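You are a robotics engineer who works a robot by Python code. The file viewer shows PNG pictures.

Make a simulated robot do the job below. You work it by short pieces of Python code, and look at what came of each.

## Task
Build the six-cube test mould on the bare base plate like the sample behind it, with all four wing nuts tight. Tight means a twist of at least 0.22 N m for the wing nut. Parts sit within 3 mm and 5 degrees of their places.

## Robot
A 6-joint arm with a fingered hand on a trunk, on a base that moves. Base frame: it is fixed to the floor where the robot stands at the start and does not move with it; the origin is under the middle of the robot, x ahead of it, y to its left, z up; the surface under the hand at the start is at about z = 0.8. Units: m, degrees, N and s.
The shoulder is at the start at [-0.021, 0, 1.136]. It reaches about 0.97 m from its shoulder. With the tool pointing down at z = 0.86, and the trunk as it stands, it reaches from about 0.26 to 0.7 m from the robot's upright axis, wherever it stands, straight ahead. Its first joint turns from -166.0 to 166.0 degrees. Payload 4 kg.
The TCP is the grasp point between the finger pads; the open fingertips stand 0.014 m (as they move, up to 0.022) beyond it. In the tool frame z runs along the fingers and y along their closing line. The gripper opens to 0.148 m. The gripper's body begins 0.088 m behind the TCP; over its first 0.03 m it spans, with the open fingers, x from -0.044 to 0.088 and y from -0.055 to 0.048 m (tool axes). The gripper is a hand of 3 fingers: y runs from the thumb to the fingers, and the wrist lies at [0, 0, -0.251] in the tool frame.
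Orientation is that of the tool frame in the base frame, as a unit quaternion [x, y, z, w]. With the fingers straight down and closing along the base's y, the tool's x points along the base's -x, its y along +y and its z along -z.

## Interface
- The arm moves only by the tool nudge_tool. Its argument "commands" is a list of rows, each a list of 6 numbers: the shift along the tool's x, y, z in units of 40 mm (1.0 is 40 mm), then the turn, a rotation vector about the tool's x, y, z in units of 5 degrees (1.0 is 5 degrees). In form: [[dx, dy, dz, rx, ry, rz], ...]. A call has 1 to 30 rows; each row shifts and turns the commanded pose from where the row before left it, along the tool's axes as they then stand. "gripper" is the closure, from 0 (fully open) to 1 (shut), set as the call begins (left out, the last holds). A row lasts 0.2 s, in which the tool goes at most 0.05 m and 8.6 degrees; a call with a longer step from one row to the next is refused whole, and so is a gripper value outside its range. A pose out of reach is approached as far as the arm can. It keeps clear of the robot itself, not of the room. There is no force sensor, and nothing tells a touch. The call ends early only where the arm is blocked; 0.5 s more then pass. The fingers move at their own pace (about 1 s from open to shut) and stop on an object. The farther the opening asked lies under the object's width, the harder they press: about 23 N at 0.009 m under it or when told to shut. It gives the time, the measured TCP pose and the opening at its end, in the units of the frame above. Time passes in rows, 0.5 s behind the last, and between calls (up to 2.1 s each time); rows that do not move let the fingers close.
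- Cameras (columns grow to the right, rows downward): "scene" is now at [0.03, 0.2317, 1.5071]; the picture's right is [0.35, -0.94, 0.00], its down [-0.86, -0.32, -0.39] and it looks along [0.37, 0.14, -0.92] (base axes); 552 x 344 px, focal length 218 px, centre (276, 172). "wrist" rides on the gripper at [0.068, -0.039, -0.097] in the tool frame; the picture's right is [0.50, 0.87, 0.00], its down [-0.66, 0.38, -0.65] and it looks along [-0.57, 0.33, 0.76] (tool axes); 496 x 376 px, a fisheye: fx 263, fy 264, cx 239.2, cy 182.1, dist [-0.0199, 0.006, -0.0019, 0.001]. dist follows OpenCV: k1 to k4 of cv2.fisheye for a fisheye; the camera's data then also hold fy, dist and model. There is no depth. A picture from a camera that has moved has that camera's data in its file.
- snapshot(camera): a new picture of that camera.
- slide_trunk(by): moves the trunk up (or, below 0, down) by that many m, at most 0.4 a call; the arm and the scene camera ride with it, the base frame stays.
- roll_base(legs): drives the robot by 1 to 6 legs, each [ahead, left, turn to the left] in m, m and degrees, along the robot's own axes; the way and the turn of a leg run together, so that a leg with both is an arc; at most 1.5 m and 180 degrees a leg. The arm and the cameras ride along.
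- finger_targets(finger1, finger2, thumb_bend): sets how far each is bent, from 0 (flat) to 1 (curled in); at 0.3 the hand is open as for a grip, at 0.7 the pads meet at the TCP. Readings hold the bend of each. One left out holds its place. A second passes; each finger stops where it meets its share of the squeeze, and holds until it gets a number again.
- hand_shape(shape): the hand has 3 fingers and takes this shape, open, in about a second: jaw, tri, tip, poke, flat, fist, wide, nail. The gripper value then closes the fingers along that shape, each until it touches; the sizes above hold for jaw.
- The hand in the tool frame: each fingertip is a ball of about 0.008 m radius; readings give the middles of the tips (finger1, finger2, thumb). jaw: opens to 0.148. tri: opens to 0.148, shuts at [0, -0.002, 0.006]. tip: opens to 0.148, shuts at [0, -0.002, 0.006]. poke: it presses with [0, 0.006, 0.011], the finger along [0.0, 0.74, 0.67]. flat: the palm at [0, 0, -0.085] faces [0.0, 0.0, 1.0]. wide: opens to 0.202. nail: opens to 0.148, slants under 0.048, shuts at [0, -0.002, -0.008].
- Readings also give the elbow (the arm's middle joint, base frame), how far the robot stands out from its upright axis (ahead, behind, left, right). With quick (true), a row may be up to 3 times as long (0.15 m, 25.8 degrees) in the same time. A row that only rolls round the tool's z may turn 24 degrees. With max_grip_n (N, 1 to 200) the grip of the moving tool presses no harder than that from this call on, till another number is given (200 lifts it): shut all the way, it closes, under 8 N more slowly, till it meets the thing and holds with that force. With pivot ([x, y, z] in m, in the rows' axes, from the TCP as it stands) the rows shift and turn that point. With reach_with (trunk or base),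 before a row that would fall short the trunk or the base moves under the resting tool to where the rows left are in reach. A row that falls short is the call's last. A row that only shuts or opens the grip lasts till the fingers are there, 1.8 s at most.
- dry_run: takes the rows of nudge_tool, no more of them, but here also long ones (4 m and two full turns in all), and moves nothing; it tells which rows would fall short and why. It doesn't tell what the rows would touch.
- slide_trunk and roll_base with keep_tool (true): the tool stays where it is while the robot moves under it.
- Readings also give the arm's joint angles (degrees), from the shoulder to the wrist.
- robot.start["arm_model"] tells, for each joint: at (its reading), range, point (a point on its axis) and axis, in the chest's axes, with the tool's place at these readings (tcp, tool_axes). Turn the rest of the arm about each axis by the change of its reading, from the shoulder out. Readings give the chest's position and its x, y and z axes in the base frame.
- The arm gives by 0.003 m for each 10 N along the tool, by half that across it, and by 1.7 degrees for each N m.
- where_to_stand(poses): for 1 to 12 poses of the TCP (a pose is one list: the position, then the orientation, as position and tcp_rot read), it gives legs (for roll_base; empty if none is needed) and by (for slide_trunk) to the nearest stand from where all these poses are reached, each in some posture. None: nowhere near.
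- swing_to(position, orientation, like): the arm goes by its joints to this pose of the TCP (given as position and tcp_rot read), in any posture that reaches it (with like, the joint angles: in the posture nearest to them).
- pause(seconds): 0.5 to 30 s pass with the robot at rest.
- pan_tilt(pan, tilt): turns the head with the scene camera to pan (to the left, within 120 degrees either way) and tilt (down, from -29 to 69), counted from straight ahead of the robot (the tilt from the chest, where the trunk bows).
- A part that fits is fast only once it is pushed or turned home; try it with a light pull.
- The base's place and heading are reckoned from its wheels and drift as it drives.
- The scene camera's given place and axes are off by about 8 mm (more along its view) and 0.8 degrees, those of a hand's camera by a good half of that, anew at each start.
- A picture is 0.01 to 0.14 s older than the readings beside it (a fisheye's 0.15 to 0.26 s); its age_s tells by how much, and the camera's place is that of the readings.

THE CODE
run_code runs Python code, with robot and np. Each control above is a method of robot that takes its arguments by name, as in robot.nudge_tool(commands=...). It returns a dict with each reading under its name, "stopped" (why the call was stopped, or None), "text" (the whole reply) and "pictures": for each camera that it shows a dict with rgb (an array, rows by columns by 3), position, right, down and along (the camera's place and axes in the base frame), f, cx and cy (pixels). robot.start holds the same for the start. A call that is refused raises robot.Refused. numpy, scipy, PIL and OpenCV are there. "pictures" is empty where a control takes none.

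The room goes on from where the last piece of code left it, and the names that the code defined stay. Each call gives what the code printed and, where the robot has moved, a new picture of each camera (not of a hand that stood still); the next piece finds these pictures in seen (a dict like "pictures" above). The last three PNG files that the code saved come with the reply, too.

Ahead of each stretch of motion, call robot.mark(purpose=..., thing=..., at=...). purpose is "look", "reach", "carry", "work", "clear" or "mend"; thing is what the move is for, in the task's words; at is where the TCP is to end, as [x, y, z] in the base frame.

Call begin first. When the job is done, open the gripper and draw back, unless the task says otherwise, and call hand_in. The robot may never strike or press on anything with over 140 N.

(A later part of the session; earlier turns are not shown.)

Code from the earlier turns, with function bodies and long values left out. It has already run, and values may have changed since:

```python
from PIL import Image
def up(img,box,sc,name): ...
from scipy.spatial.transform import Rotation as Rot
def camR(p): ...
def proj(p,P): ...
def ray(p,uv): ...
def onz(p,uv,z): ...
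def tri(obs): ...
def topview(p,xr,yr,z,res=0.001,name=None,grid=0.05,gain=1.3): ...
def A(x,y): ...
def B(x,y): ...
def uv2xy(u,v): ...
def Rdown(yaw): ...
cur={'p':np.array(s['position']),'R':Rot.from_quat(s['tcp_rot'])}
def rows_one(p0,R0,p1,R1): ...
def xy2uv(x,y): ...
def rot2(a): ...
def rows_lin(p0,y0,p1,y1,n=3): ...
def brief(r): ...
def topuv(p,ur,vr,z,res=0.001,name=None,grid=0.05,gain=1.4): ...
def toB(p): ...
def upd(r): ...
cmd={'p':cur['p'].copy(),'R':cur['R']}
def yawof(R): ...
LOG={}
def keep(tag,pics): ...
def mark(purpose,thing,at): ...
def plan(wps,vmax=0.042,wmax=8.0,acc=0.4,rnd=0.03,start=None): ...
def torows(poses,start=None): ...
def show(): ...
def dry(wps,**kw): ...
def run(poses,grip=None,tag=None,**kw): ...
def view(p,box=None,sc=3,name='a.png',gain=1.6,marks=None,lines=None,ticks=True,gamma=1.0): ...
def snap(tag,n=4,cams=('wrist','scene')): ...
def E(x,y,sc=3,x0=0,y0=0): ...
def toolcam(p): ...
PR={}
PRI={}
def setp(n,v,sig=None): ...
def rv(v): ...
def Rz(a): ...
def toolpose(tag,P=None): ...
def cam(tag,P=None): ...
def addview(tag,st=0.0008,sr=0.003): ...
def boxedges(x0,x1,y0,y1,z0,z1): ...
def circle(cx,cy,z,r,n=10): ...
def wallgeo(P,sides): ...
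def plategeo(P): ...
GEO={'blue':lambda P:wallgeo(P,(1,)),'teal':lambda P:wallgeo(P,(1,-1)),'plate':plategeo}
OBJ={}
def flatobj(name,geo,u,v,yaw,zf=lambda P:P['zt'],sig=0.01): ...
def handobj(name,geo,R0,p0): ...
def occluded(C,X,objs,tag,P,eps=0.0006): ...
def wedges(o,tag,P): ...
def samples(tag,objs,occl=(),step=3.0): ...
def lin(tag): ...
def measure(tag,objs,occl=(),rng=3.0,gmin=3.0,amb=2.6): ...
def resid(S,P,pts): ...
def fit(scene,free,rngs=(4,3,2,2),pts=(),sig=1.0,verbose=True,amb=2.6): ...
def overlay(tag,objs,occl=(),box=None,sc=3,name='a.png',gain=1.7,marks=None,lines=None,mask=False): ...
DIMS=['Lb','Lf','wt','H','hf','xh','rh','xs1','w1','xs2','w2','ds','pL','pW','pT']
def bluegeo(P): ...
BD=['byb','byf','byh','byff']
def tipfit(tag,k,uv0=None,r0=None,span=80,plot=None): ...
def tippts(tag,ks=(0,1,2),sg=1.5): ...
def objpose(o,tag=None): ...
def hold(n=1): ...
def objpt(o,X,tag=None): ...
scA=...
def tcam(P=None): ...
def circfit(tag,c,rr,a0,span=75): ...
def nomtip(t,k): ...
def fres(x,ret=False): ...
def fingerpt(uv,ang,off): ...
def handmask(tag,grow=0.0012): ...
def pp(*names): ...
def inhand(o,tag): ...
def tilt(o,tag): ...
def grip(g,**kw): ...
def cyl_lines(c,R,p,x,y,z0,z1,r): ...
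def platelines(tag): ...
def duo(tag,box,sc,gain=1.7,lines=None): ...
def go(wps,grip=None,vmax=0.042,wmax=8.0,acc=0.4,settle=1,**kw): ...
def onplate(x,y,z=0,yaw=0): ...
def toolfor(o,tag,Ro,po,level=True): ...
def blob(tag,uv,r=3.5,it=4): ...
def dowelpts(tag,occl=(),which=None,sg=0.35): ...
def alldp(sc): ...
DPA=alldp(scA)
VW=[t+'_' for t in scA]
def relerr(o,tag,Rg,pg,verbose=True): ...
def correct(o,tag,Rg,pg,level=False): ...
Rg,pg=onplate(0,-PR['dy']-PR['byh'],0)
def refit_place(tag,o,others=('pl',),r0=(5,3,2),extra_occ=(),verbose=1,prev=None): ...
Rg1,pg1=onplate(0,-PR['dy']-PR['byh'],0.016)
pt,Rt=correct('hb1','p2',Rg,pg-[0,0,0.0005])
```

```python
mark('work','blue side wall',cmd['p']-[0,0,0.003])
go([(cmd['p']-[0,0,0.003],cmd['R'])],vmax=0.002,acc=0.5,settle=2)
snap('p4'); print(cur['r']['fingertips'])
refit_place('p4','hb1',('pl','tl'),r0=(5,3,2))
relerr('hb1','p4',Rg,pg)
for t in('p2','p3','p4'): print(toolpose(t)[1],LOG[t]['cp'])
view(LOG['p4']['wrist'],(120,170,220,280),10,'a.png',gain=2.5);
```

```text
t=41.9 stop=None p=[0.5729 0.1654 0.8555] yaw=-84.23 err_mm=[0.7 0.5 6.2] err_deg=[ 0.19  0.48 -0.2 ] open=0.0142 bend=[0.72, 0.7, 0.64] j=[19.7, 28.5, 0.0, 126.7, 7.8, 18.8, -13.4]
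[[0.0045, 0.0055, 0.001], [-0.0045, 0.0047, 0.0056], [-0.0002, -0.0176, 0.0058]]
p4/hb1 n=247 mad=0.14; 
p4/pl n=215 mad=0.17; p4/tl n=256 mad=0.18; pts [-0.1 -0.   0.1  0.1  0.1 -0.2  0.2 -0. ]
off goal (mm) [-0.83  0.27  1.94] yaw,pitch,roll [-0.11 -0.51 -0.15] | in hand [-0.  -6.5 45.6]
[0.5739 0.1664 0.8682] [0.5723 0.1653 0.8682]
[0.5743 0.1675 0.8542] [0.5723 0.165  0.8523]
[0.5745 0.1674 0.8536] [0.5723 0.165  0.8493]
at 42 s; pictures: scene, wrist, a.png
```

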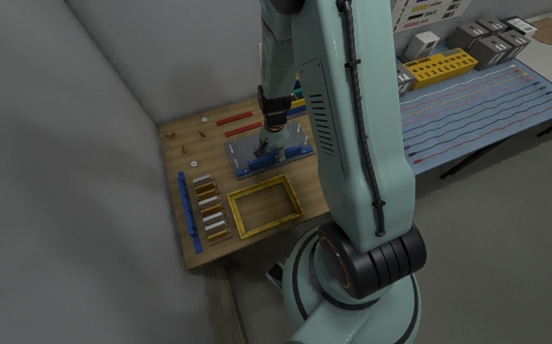

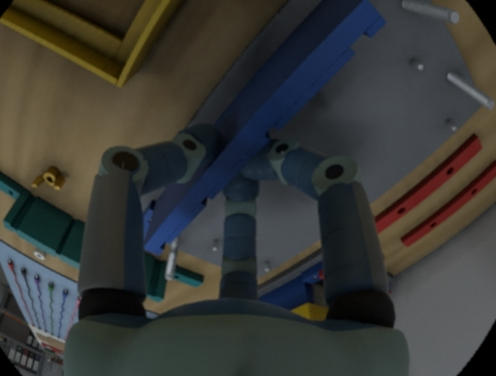

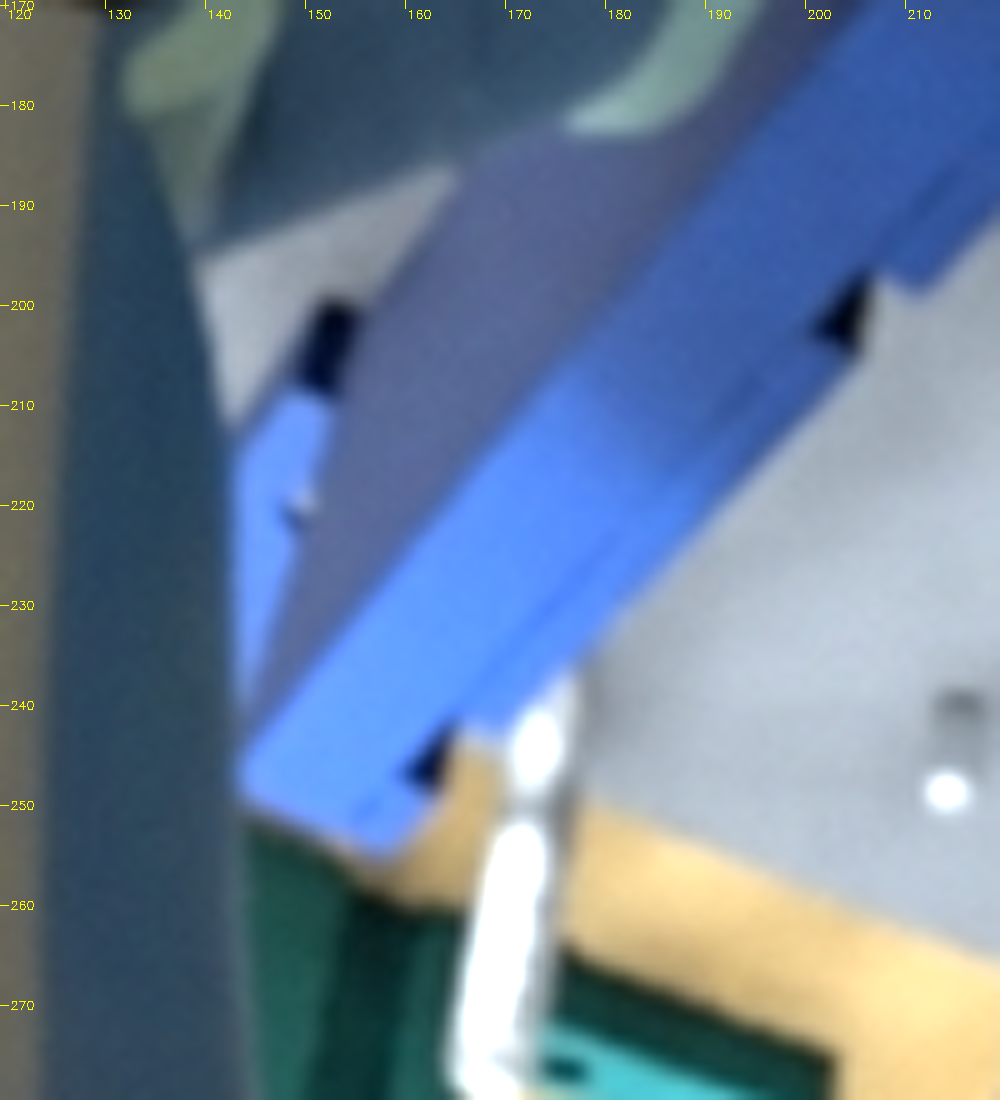

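```python
mark('clear','blue side wall',cmd['p']+[0,0,0.05])
p0=cmd['p'].copy()
run([(p0+[0,0,0.002],cmd['R'])]+[(p0+[0,0,0.004],cmd['R'])]*2,grip=0.62)
mark('reach','teal middle wall',[0.5186,-0.037,0.835])
go([(p0+[0,0,0.045],cmd['R']),([0.55,0.10,0.915],Rdown(-45))],settle=2)
snap('q1'); addview('q1',0.0012)
def plateobj(name,geo,x,y,z=0,yaw=0,st=0.003,sr=0.03):
    for k in 'xyz': setp(name+'_t'+k,0,st); setp(name+'_r'+k,0,sr)
    def f(P,tag):
        R=Rz(P['pl_a']); p=np.array([P['pl_u'],P['pl_v'],P['zt']+P['pT']])
        return R@rv([P[name+'_r'+k] for k in 'xyz'])@Rz(np.radians(yaw)), p+R@(np.array([x,y,z])+np.array([P[name+'_t'+k] for k in 'xyz']))
    OBJ[name]=(geo,f)
plateobj('wN','blue',0,-PR['dy']-PR['byh'])
fit({'q1':(['pl','tl'],['wN'])},['q1_'],rngs=(5,3,2),verbose=1)
fit({'q1':(['pl','tl'],['wN'])},['q1_'],rngs=(2,),pts=dowelpts('q1',['wN']),verbose=1)
fit({'q1':(['wN'],['pl'])},['wN_'],rngs=(4,3,2,2))
overlay('q1',['wN','pl','tl'],name='a.png',lines=platelines('q1'))
view(LOG['q1']['scene'],(215,110,335,190),10,'b.png');
```

```text
t=43.0 stop=None p=[0.5734 0.165  0.8537] yaw=-83.82 err_mm=[1.1 0.1 0.4] err_deg=[0.   0.   0.22] open=0.0560 bend=[0.56, 0.55, 0.54] j=[19.6, 28.5, 0.0, 126.9, 7.5, 18.1, -13.4]
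t=45.2 stop=None p=[0.5515 0.1004 0.9158] yaw=-44.79 err_mm=[1.5 0.4 0.8] err_deg=[ 0.15 -0.21  0.21] open=0.0560 bend=[0.55, 0.55, 0.55] j=[30.2, 18.4, 0.0, 130.1, 8.5, 25.7, -63.6]
q1/pl n=305 mad=0.07; q1/tl n=261 mad=0.17; 
q1/pl n=304 mad=0.07; q1/tl n=261 mad=0.16; pts [-0.1 -0.1  0.1 -0.   0.2 -0.2]
q1/wN n=302 mad=0.07; 
wN_tx=-0.67(0.30), wN_rx=-0.04(0.20), wN_ty=0.20(0.26), wN_ry=-0.16(0.31), wN_tz=1.67(0.53), wN_rz=0.02(0.16)
at 45 s; pictures: scene, wrist, a.png, b.png
```

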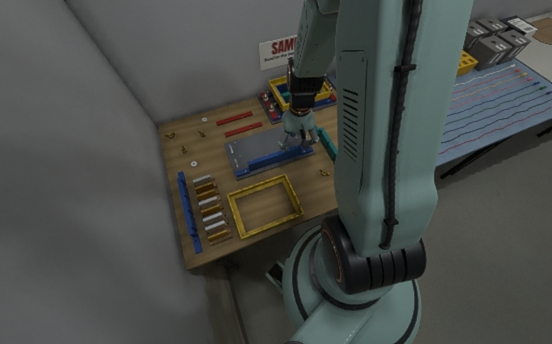

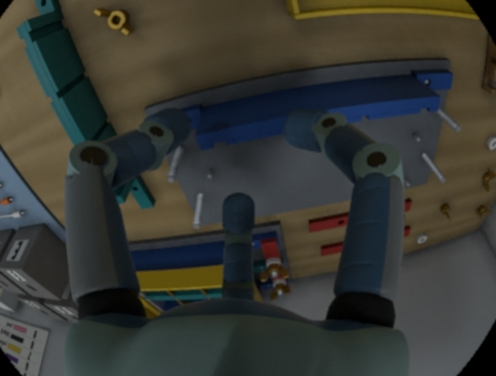

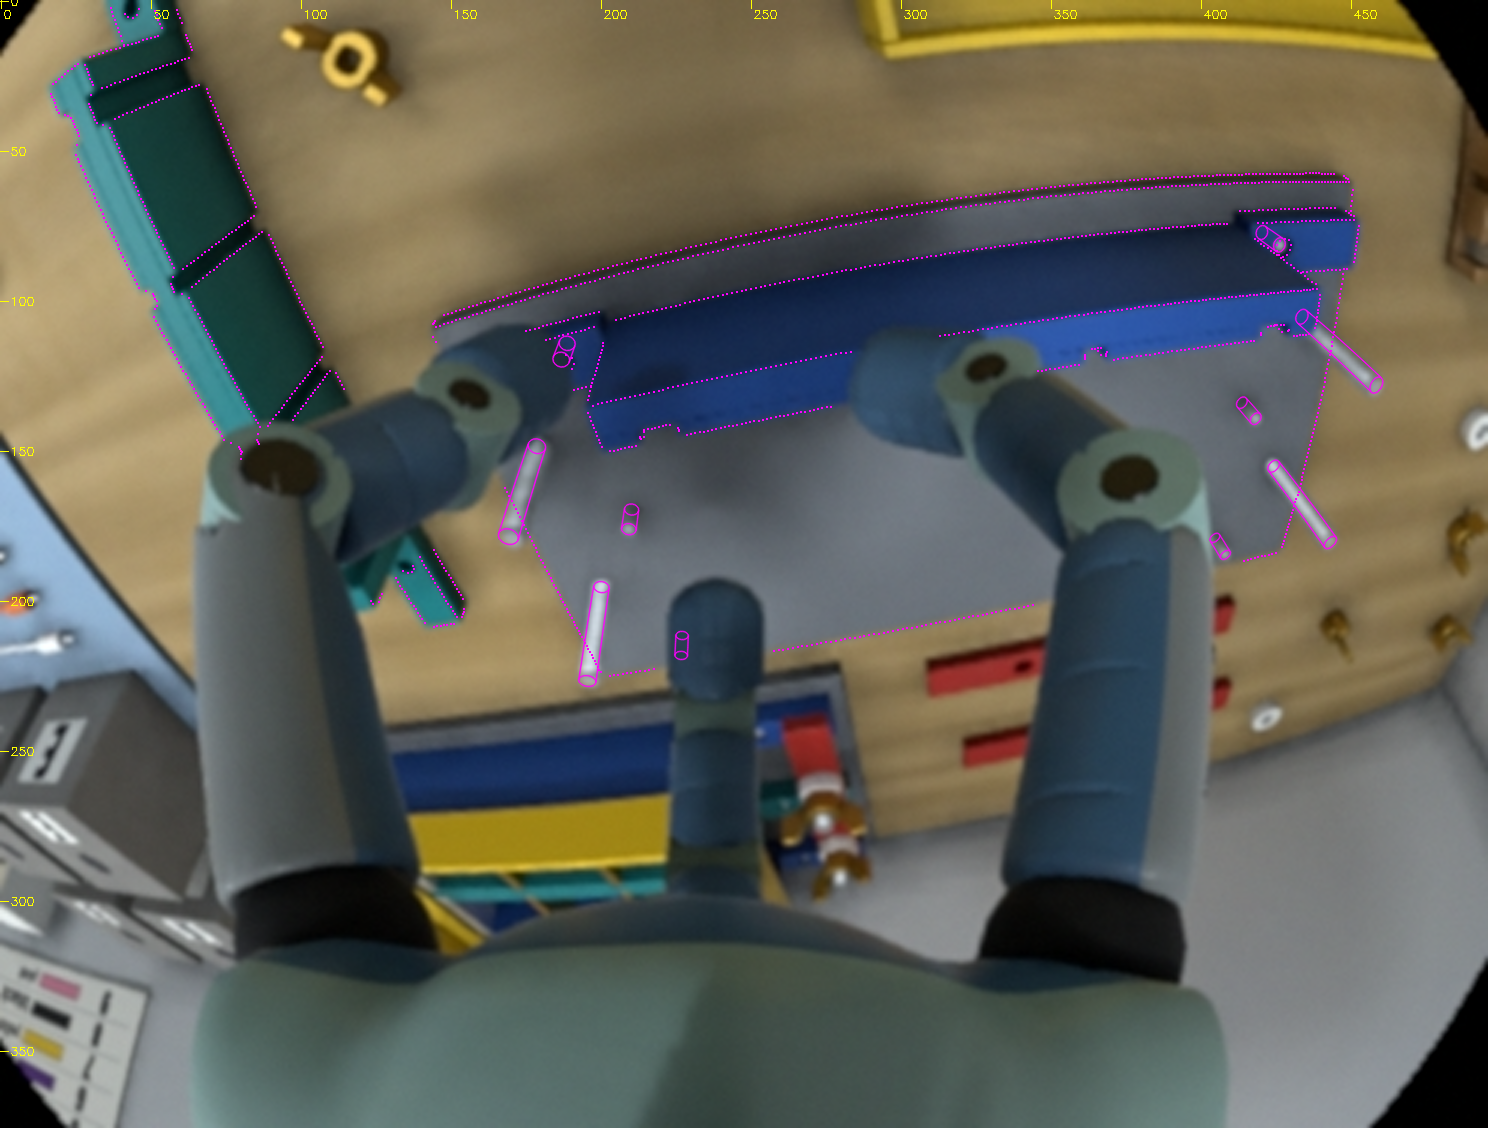

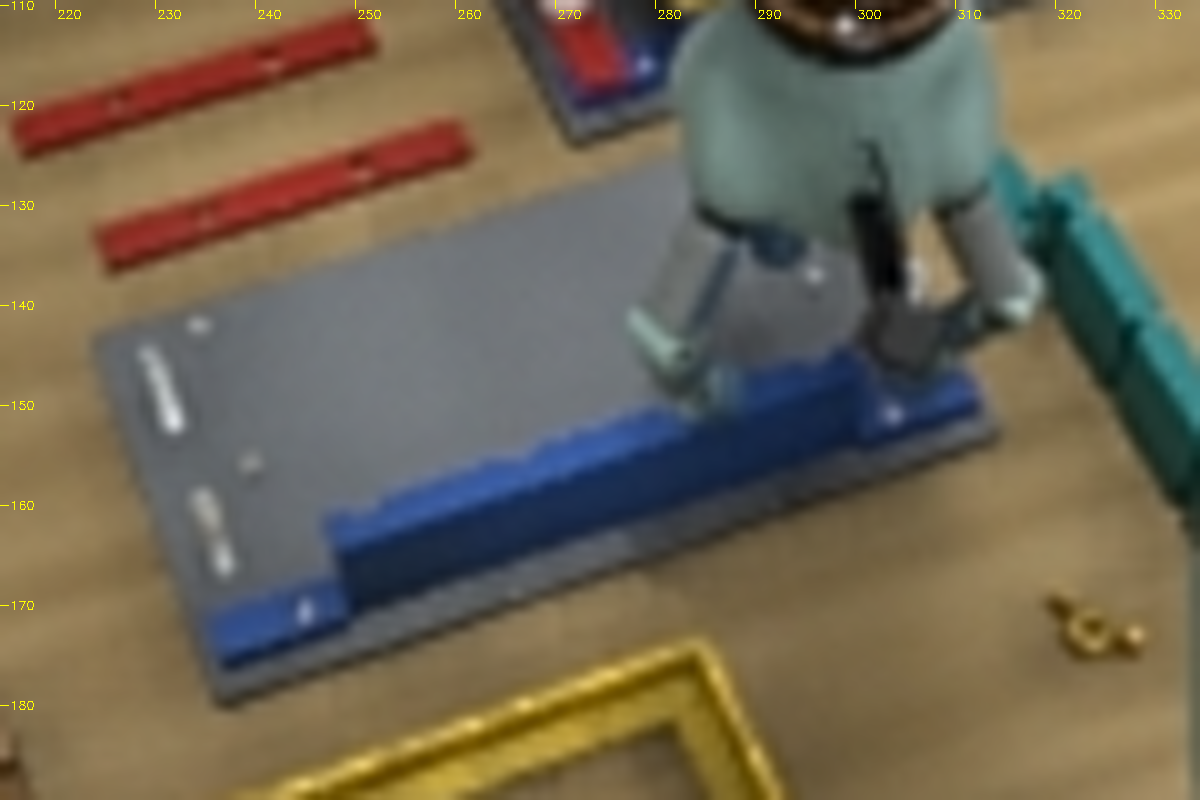

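```python
setp('sink',0.001,0.002)
def lowered(g):
    def f(P):
        e,b=g(P); e=e.copy(); b=b.copy(); e[...,2][np.abs(e[...,2])<1e-9]=-P['sink']; b[:,4]=-P['sink']; return e,b
    return f
GEO['blueF']=lowered(GEO['blue']); GEO['tealF']=lowered(GEO['teal'])
OBJ['wN']=('blueF',OBJ['wN'][1])
scB={'q1':(['wN','pl','tl'],[]),'p3':(['wN','pl','tl'],[]),'p4':(['wN','pl','tl'],[])}
sc_=dict(scA); sc_.update(scB)
fit(sc_,['wN_','sink','bR_','bR2_','bR4_','bR6_','tl_','pl_','zt','he_','dx','dy','dh']+[t+'_' for t in sc_]+DIMS+BD,rngs=(2,1.5),pts=alldp(sc_),verbose=0)
pp('wN_','sink','he_','zt','tl_','pl_','dx','dy','dh',*DIMS,*BD)
a=view(LOG['q1']['wrist'],(400,55,470,110),10,None,gain=2.3)
b=view(LOG['c1']['wrist'],(255,200,325,255),10,None,gain=2.3)
c_=view(LOG['a1']['wrist'],(0,85,70,140),10,None,gain=2.3)
d_=view(LOG['a1']['wrist'],(105,160,175,215),10,None,gain=2.3)
Image.fromarray(np.concatenate([np.concatenate([a,b],1),np.concatenate([c_,d_],1)],0)).save('a.png')
```

```text
he_tx=4.91, he_ty=-0.81, he_tz=-8.60, he_rx=-0.63, he_ry=-0.15, he_rz=-0.23, zt=797.73, Lb=99.47, Lf=147.56, wt=15.96, H=48.94, hf=10.82, xh=113.82, rh=3.11, xs1=27.40, w1=5.93, xs2=84.24, w2=9.94, ds=3.96, pL=154.70, pW=84.55, pT=8.63, tl_u=518.39, tl_v=-41.08, tl_a=-1.63, pl_u=633.10, pl_v=164.45, pl_a=-91.21, byb=5.89, byf=9.88, byh=-1.14, byff=8.05, dy=66.86, dx=114.08, dh=10.57, wN_tx=-0.89, wN_rx=-0.14, wN_ty=0.15, wN_ry=-0.20, wN_tz=1.81, wN_rz=0.01, sink=-0.09
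at 45 s; pictures: a.png
```

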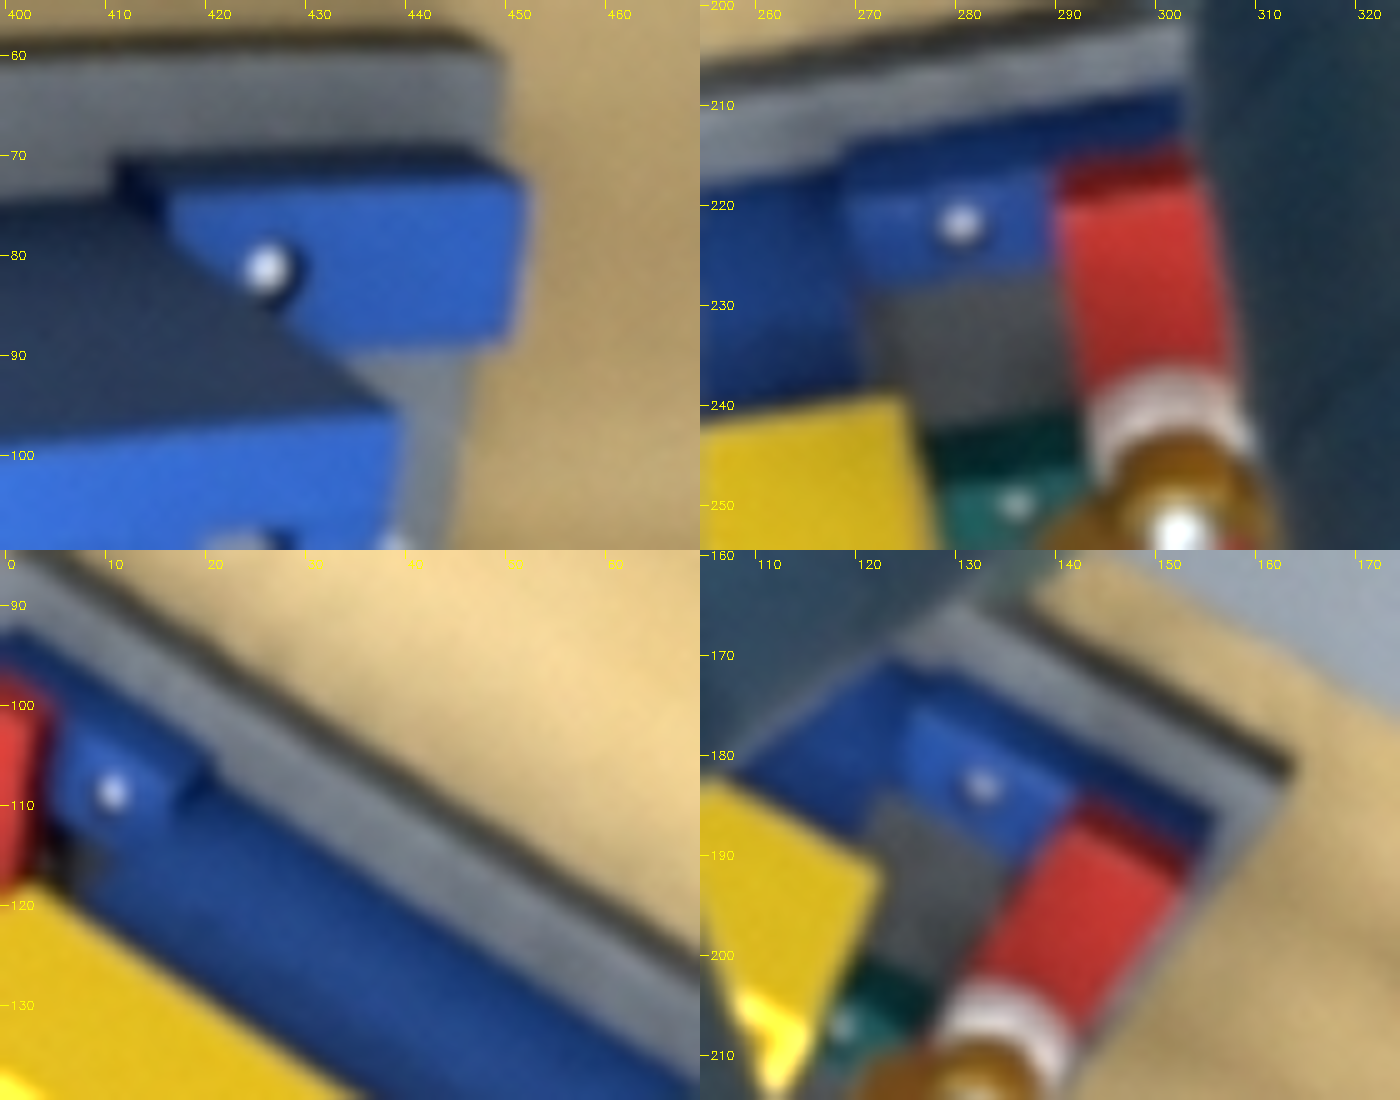

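```python
X,e=tri([(cam('a1'),E(493,545)),(cam('a2'),E(810,783))]); print(X)
X1,e=tri([(cam('a1'),blob('a1',(132.5,183))[0]),(cam('c1'),blob('c1',(280.5,221.7))[0]),(cam('q1'),blob('q1',E(761,732))[0])]); print(X1,np.round(e,2))
X2=onz(cam('a1'),blob('a1',(10.7,108.6))[0],X1[2]); print(X2,np.linalg.norm(X2-X1))
a=np.arctan2(*(X2-X1)[[1,0]]); c0=(X1+X2)/2+Rz(a)@np.array([0,0.067,0]); print(np.degrees(a),c0, 'tip above table',X1[2]-PR['zt'])
flatobj('sp','plate',c0[0],c0[1],np.degrees(a))
def plateobj(name,geo,x,y,z=0,yaw=0,st=0.003,sr=0.03,base='pl'):
    for k in 'xyz': setp(name+'_t'+k,0,st); setp(name+'_r'+k,0,sr)
    def f(P,tag):
        R=Rz(P[base+'_a']); p=np.array([P[base+'_u'],P[base+'_v'],P['zt']+P['pT']])
        return R@rv([P[name+'_r'+k] for k in 'xyz'])@Rz(np.radians(yaw)), p+R@(np.array([x,y,z])+np.array([P[name+'_t'+k] for k in 'xyz']))
    OBJ[name]=(geo,f)
plateobj('sN','blue',0,-PR['dy']-PR['byh'],base='sp',sr=0.002)
overlay('a1',['sN','sp'],name='a.png',box=(0,70,200,260),sc=6)
overlay('q1',['sN','sp'],name='b.png',box=(110,200,310,310),sc=7)
overlay('c1',['sN','sp'],name='c.png',box=(140,180,330,310),sc=7)
```

```text
[0.7425 0.1083 0.7978]
[0.759  0.0674 0.8153] [[-0.1  -0.09]
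 [ 0.31  0.03]
 [-0.15 -0.02]]
[ 0.7572 -0.1621  0.8153] 0.22942285441650537
-90.44939161020952 [ 0.8251 -0.0479  0.8153] tip above table 0.01751699919408445
at 45 s; pictures: a.png, b.png, c.png
```

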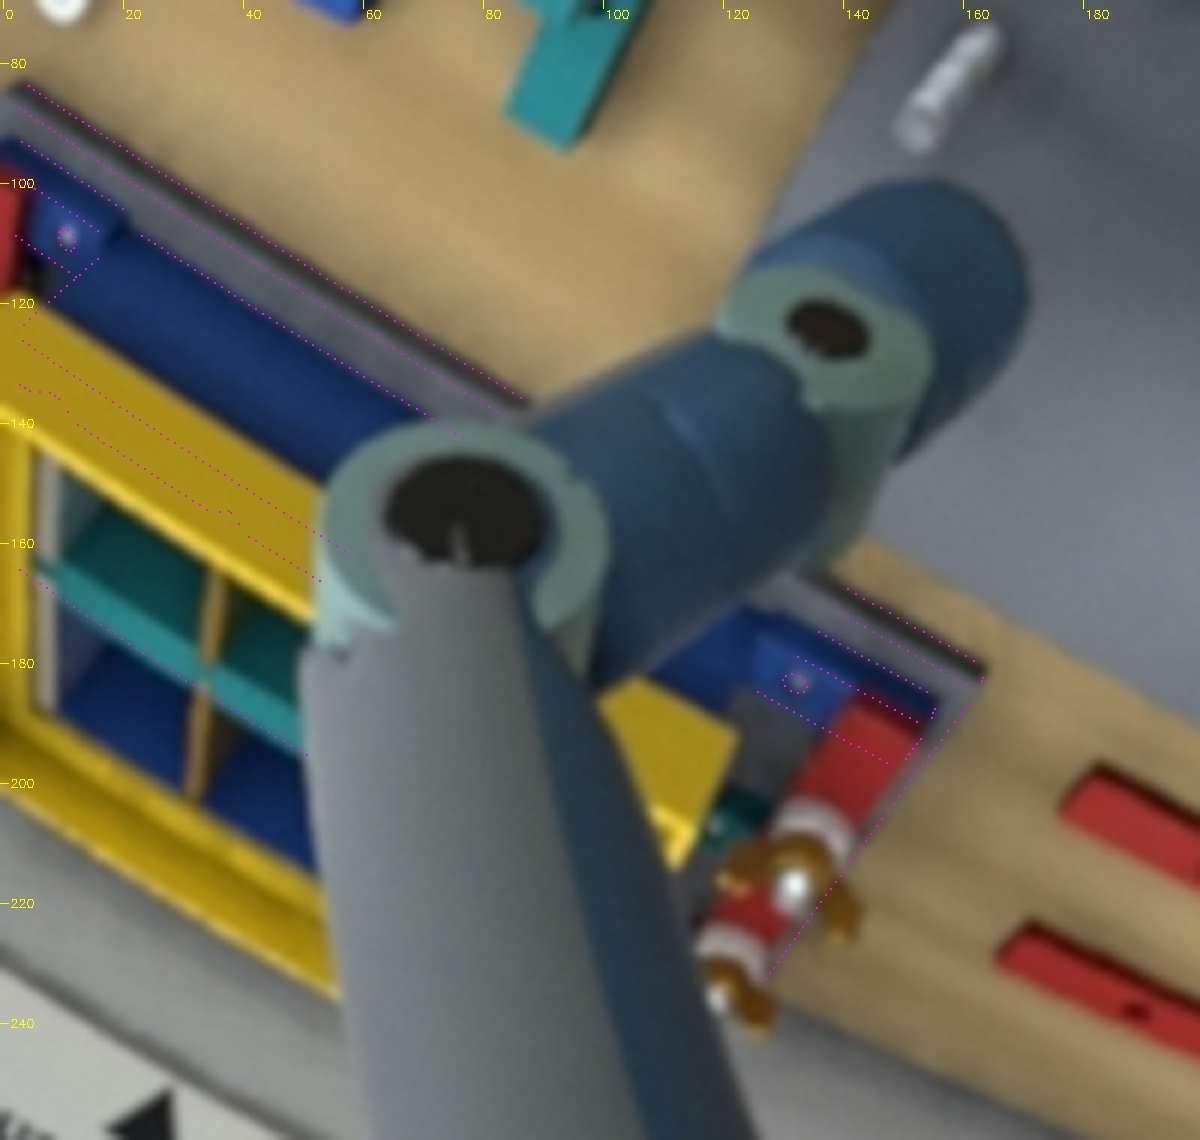

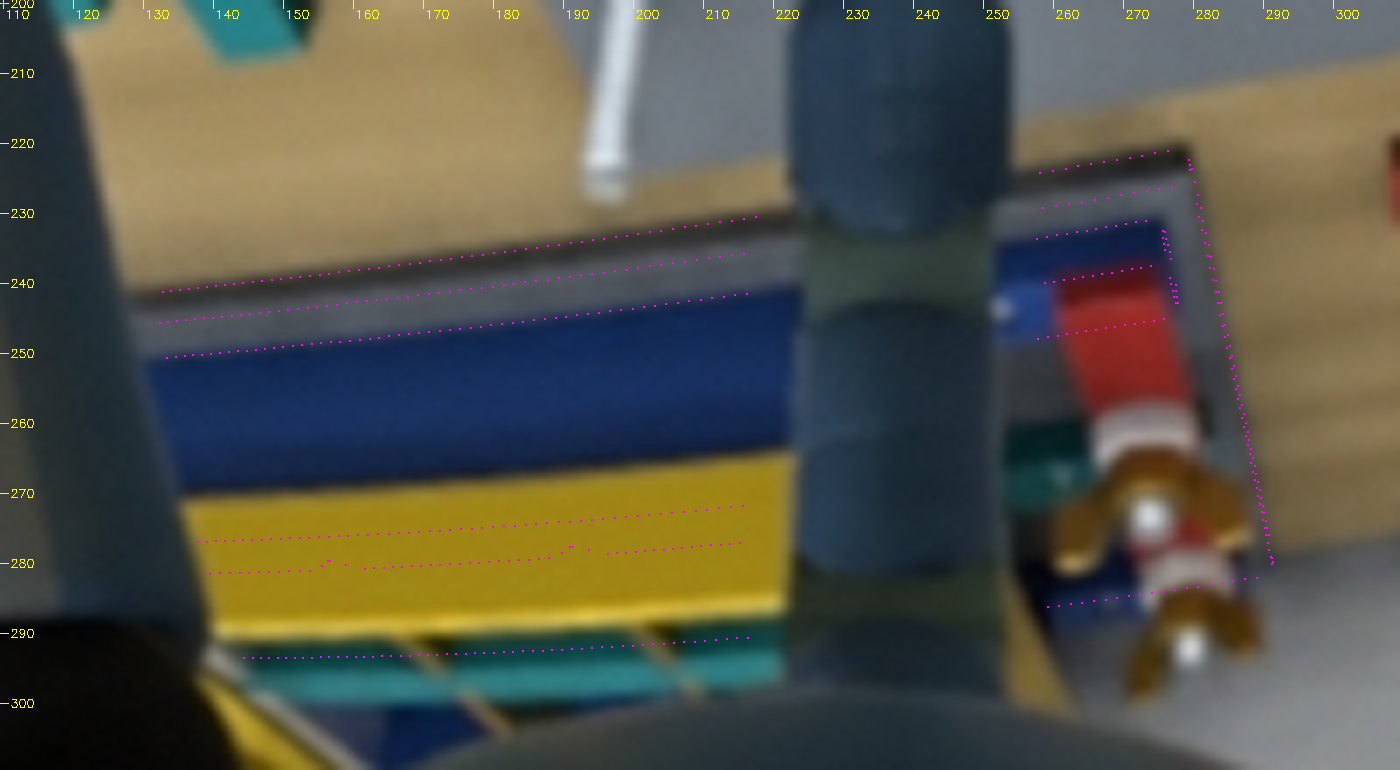

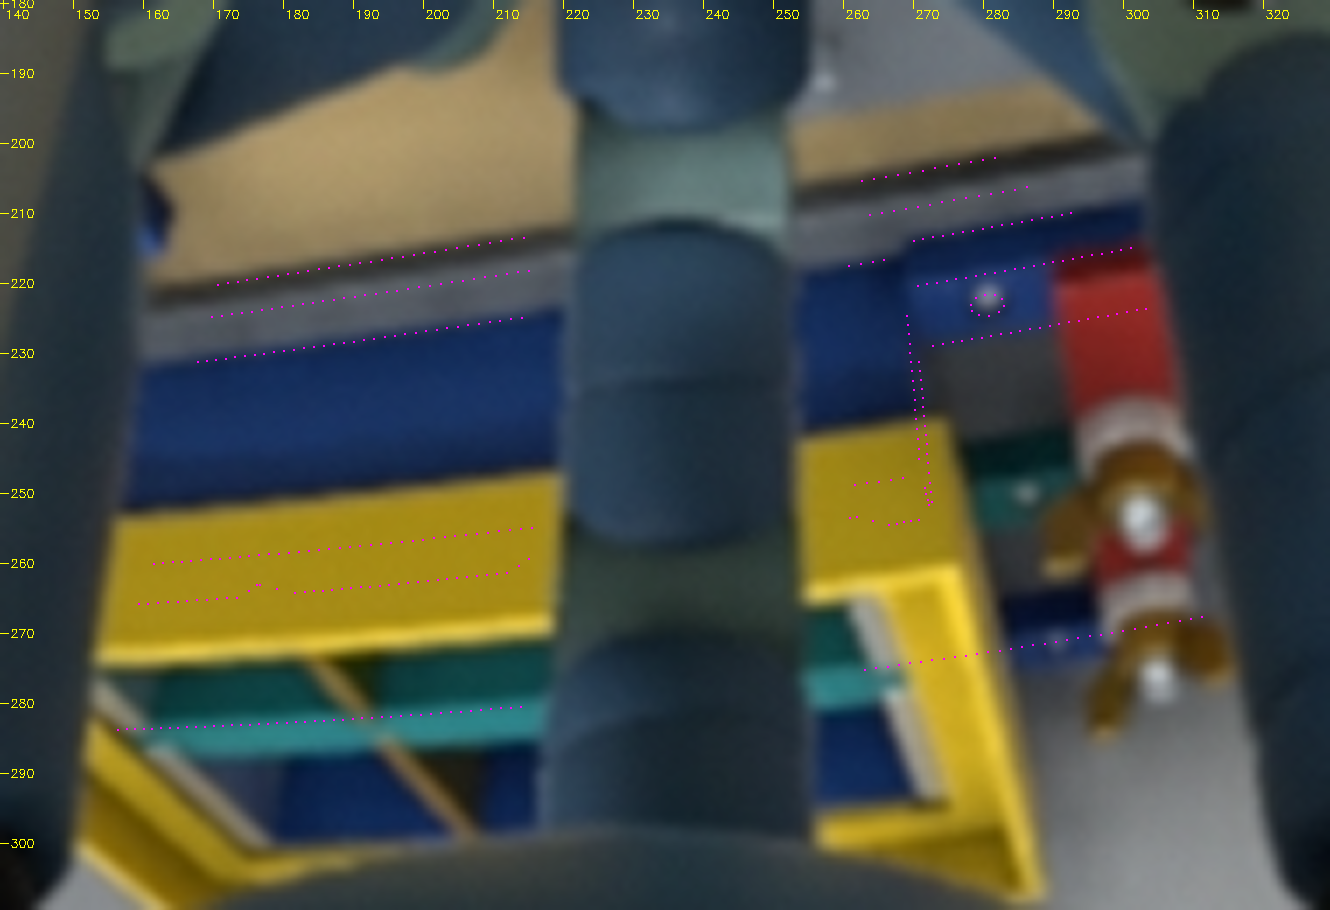

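```python
OBJ['wN']=('blue',OBJ['wN'][1])
OFF=np.array([0.0012,0.0003,-0.0002])
R,p=objpose('tl'); g=p+R@np.array([0,0.0053,0.049-0.019+0.006])-OFF; yw=np.degrees(PR['tl_a'])-0.2
mark('reach','teal middle wall',g)
go([(g+[0.003,0.02,0.078],Rdown(yw-6)),(g+[0,0,0.045],Rdown(yw)),(g,Rdown(yw))],grip=0.62,settle=2)
snap('t1'); addview('t1',0.0012)
flatobj('tl2','teal',PR['tl_u'],PR['tl_v'],np.degrees(PR['tl_a']))
fit({'t1':(['wN','pl','tl2'],[])},['t1_','tl2_'],rngs=(4,3,2,2),verbose=1)
Rr,pr=inhand('tl2','t1'); print(pr*1000,Rot.from_matrix(Rr).as_euler('ZYX',degrees=True))
overlay('t1',['wN','pl','tl2'],name='a.png')
```

```text
t=47.5 stop=None p=[ 0.5191 -0.0379  0.8332] yaw=-1.59 err_mm=[ 1.8 -1.8 -0.7] err_deg=[0.13 0.1  0.24] open=0.0560 bend=[0.55, 0.55, 0.55] j=[50.3, 34.0, 0.0, 125.8, 18.9, 16.7, -137.4]
t1/wN n=160 mad=0.28; t1/pl n=131 mad=0.20; t1/tl2 n=449 mad=0.19; 
[ 1.1184 -3.7679 34.3154] [-179.9482    0.1744  179.7922]
at 48 s; pictures: scene, wrist, a.png
```

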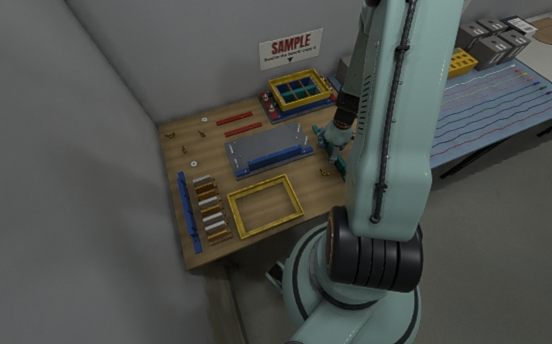

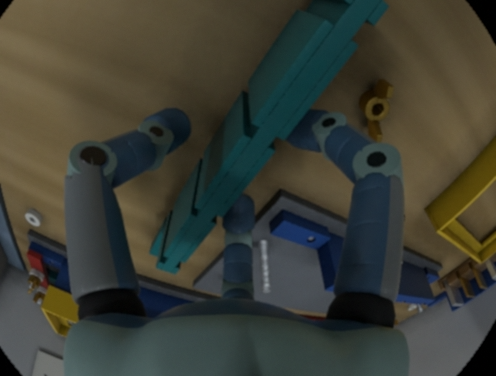

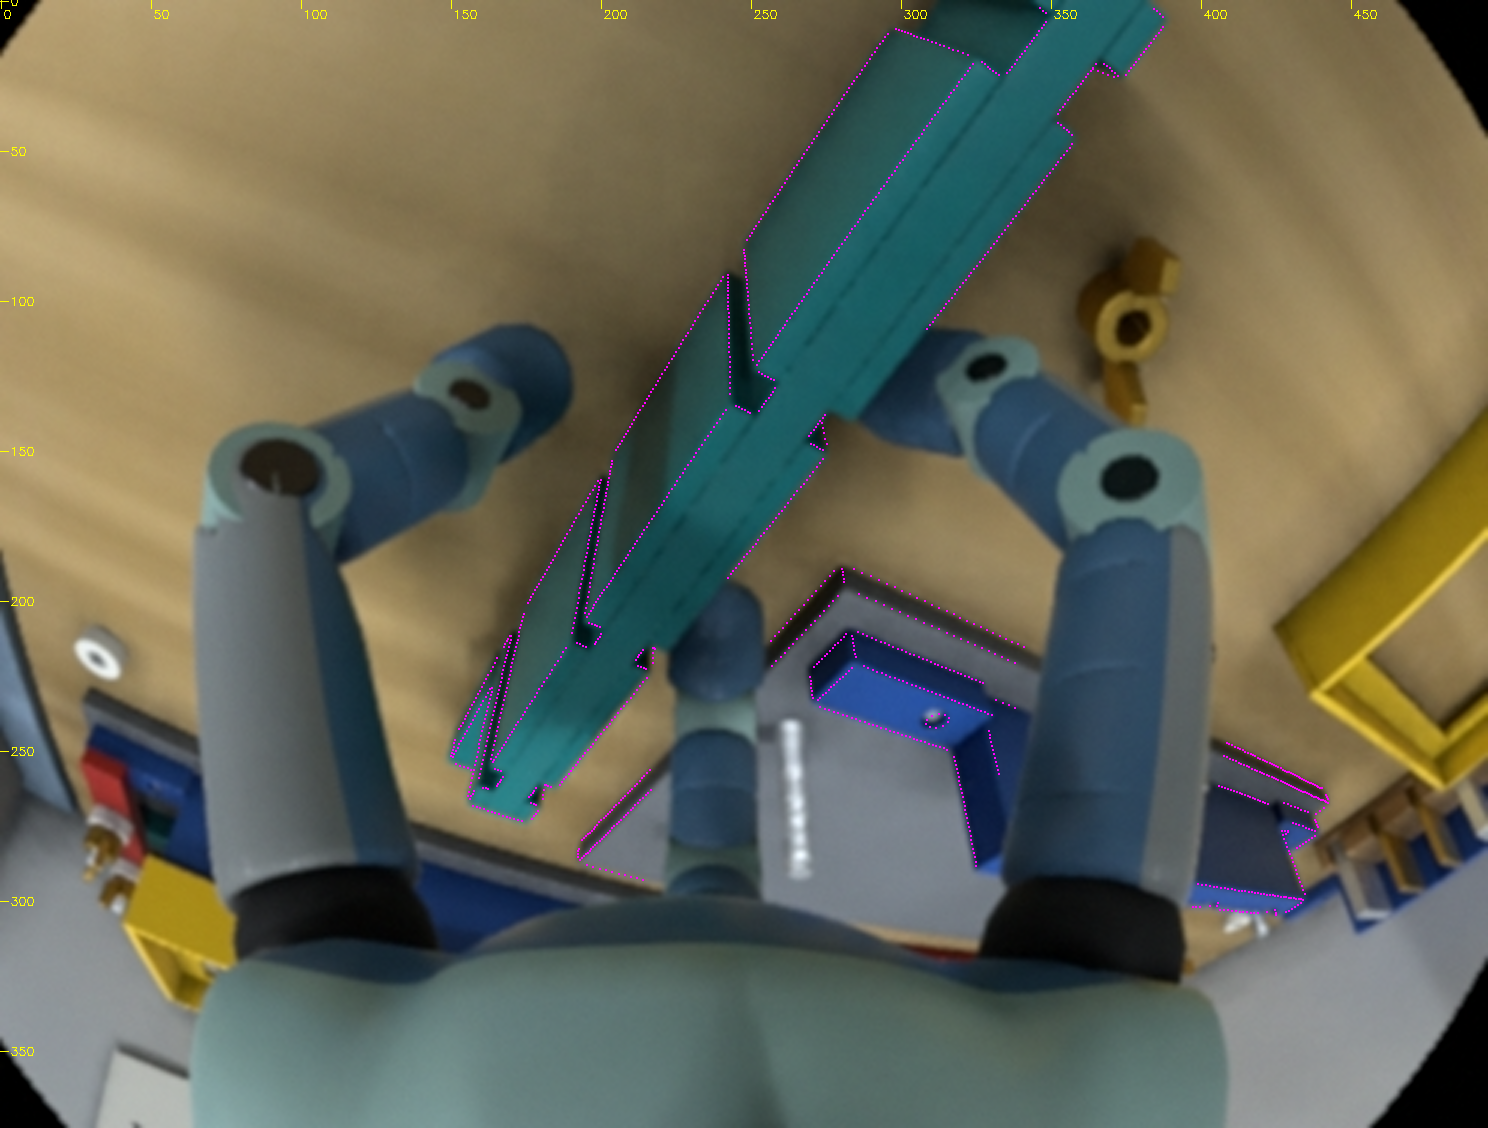

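```python
q=cmd['p']+cmd['R'].apply([0.001,0.001,0])
run([(q,cmd['R'])]*11,grip=0.93); print(cur['r']['fingertips'])
mark('carry','teal middle wall',[0.638,0.164,0.843])
go([(cmd['p']+[0,0,0.075],cmd['R'])],vmax=0.025,acc=0.25,settle=1)
snap('t2'); print(cur['r']['fingertips'])
handobj('ht','tealF',Rr,pr-[0.001,0.001,0]); PRI['ht_tz']=(PR['ht_tz'],0.01); PR['sink']=0
refit_place('t2','ht',('pl','wN'),r0=(7,5,3,2))
tilt('ht','t2')
overlay('t2',['ht','wN','pl'],name='a.png')
```

```text
t=50.2 stop=None p=[ 0.5177 -0.0358  0.832 ] yaw=-1.59 err_mm=[ 1.3 -0.8 -1.9] err_deg=[0.13 0.1  0.24] open=0.0232 bend=[0.71, 0.71, 0.63] j=[50.3, 34.0, 0.0, 126.3, 19.5, 16.2, -137.9]
[[0.0071, 0.0077, 0.0009], [-0.0059, 0.0065, 0.0006], [0.0, -0.0194, 0.0049]]
t=51.9 stop=None p=[ 0.5187 -0.0353  0.9098] yaw=-1.59 err_mm=[ 2.4 -0.3  0.9] err_deg=[0.24 0.09 0.24] open=0.0235 bend=[0.71, 0.71, 0.62] j=[51.3, 22.5, 0.0, 126.8, 12.3, 27.1, -131.1]
[[0.0074, 0.0054, 0.002], [-0.0071, 0.0047, 0.0023], [-0.0004, -0.0213, 0.0048]]
t2/ht n=373 mad=0.21; 
t2/pl n=93 mad=0.13; t2/wN n=76 mad=0.12; 
ht world p [518.9 -42.1 875.5] yaw,pitch,roll [-2.59  0.84  0.12] in hand [-0.3 -7.1 34.6]
at 52 s; pictures: scene, wrist, a.png
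```

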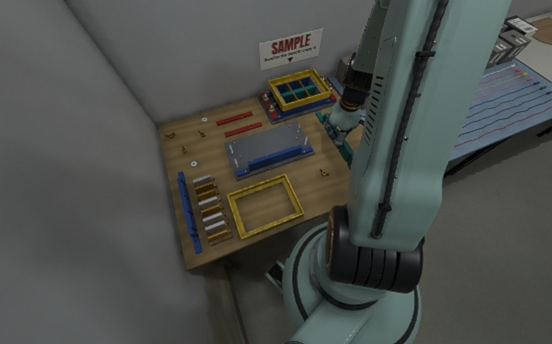

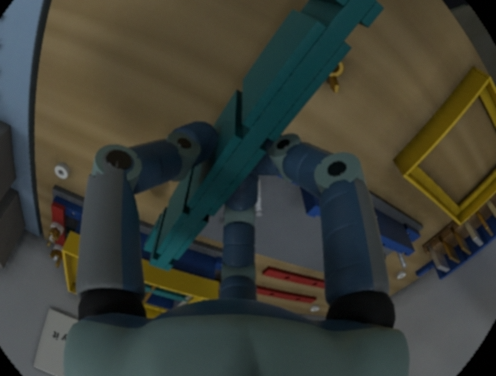

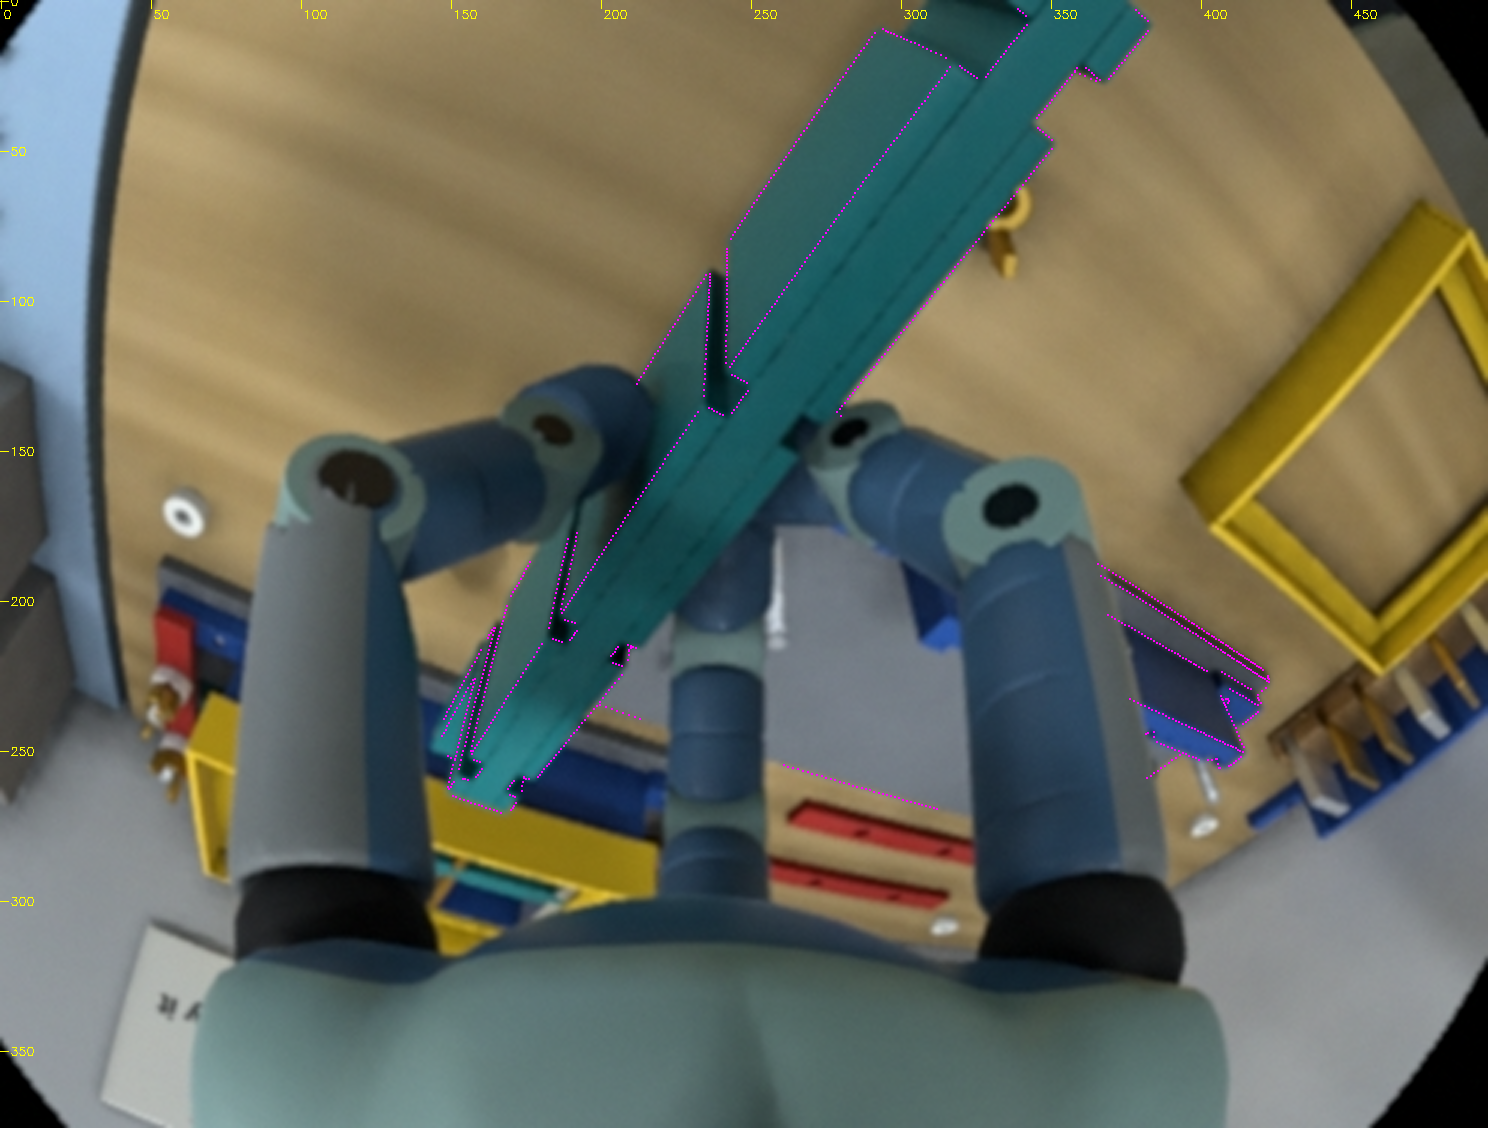

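```python
Rg,pg=onplate(0,0,0.0015)
pt,Rt=toolfor('ht','t2',Rg,pg+[0,0,0.055],level=False); pt=pt-OFF; print(pt,yawof(Rt))
go([(np.r_[pt[:2]-[0.008,0.015],0.91],Rdown(yawof(Rt)+5)),(pt,Rt)],vmax=0.03,wmax=6.5,acc=0.25,settle=2)
snap('t3'); print(cur['r']['fingertips'])
for k in 'xyz': PRI['ht_r'+k]=(0,0.2)
refit_place('t3','ht',('pl','wN'),r0=(7,5,3,2))
relerr('ht','t3',Rg,pg)
overlay('t3',['ht','wN','pl'],name='a.png',lines=platelines('t3'))
```

```text
[0.639  0.1644 0.8976] -90.23965881632073
t=56.6 stop=None p=[0.6405 0.1641 0.8987] yaw=-90.19 err_mm=[ 1.5 -0.3  1.1] err_deg=[-0.07  0.09  0.05] open=0.0242 bend=[0.71, 0.71, 0.62] j=[19.9, 27.6, 0.0, 114.4, 4.4, 31.7, -4.0]
[[0.0074, 0.0054, 0.002], [-0.0071, 0.0047, 0.0023], [0.0002, -0.0196, 0.0057]]
t3/ht n=379 mad=0.20; 
t3/pl n=108 mad=0.11; t3/wN n=189 mad=0.18; pts [-0.1  0. ]
off goal (mm) [-1.38  0.67 55.59] yaw,pitch,roll [ 0.23  0.36 -0.28] | in hand [-0.5 -7.  35.2]
at 57 s; pictures: scene, wrist, a.png
```

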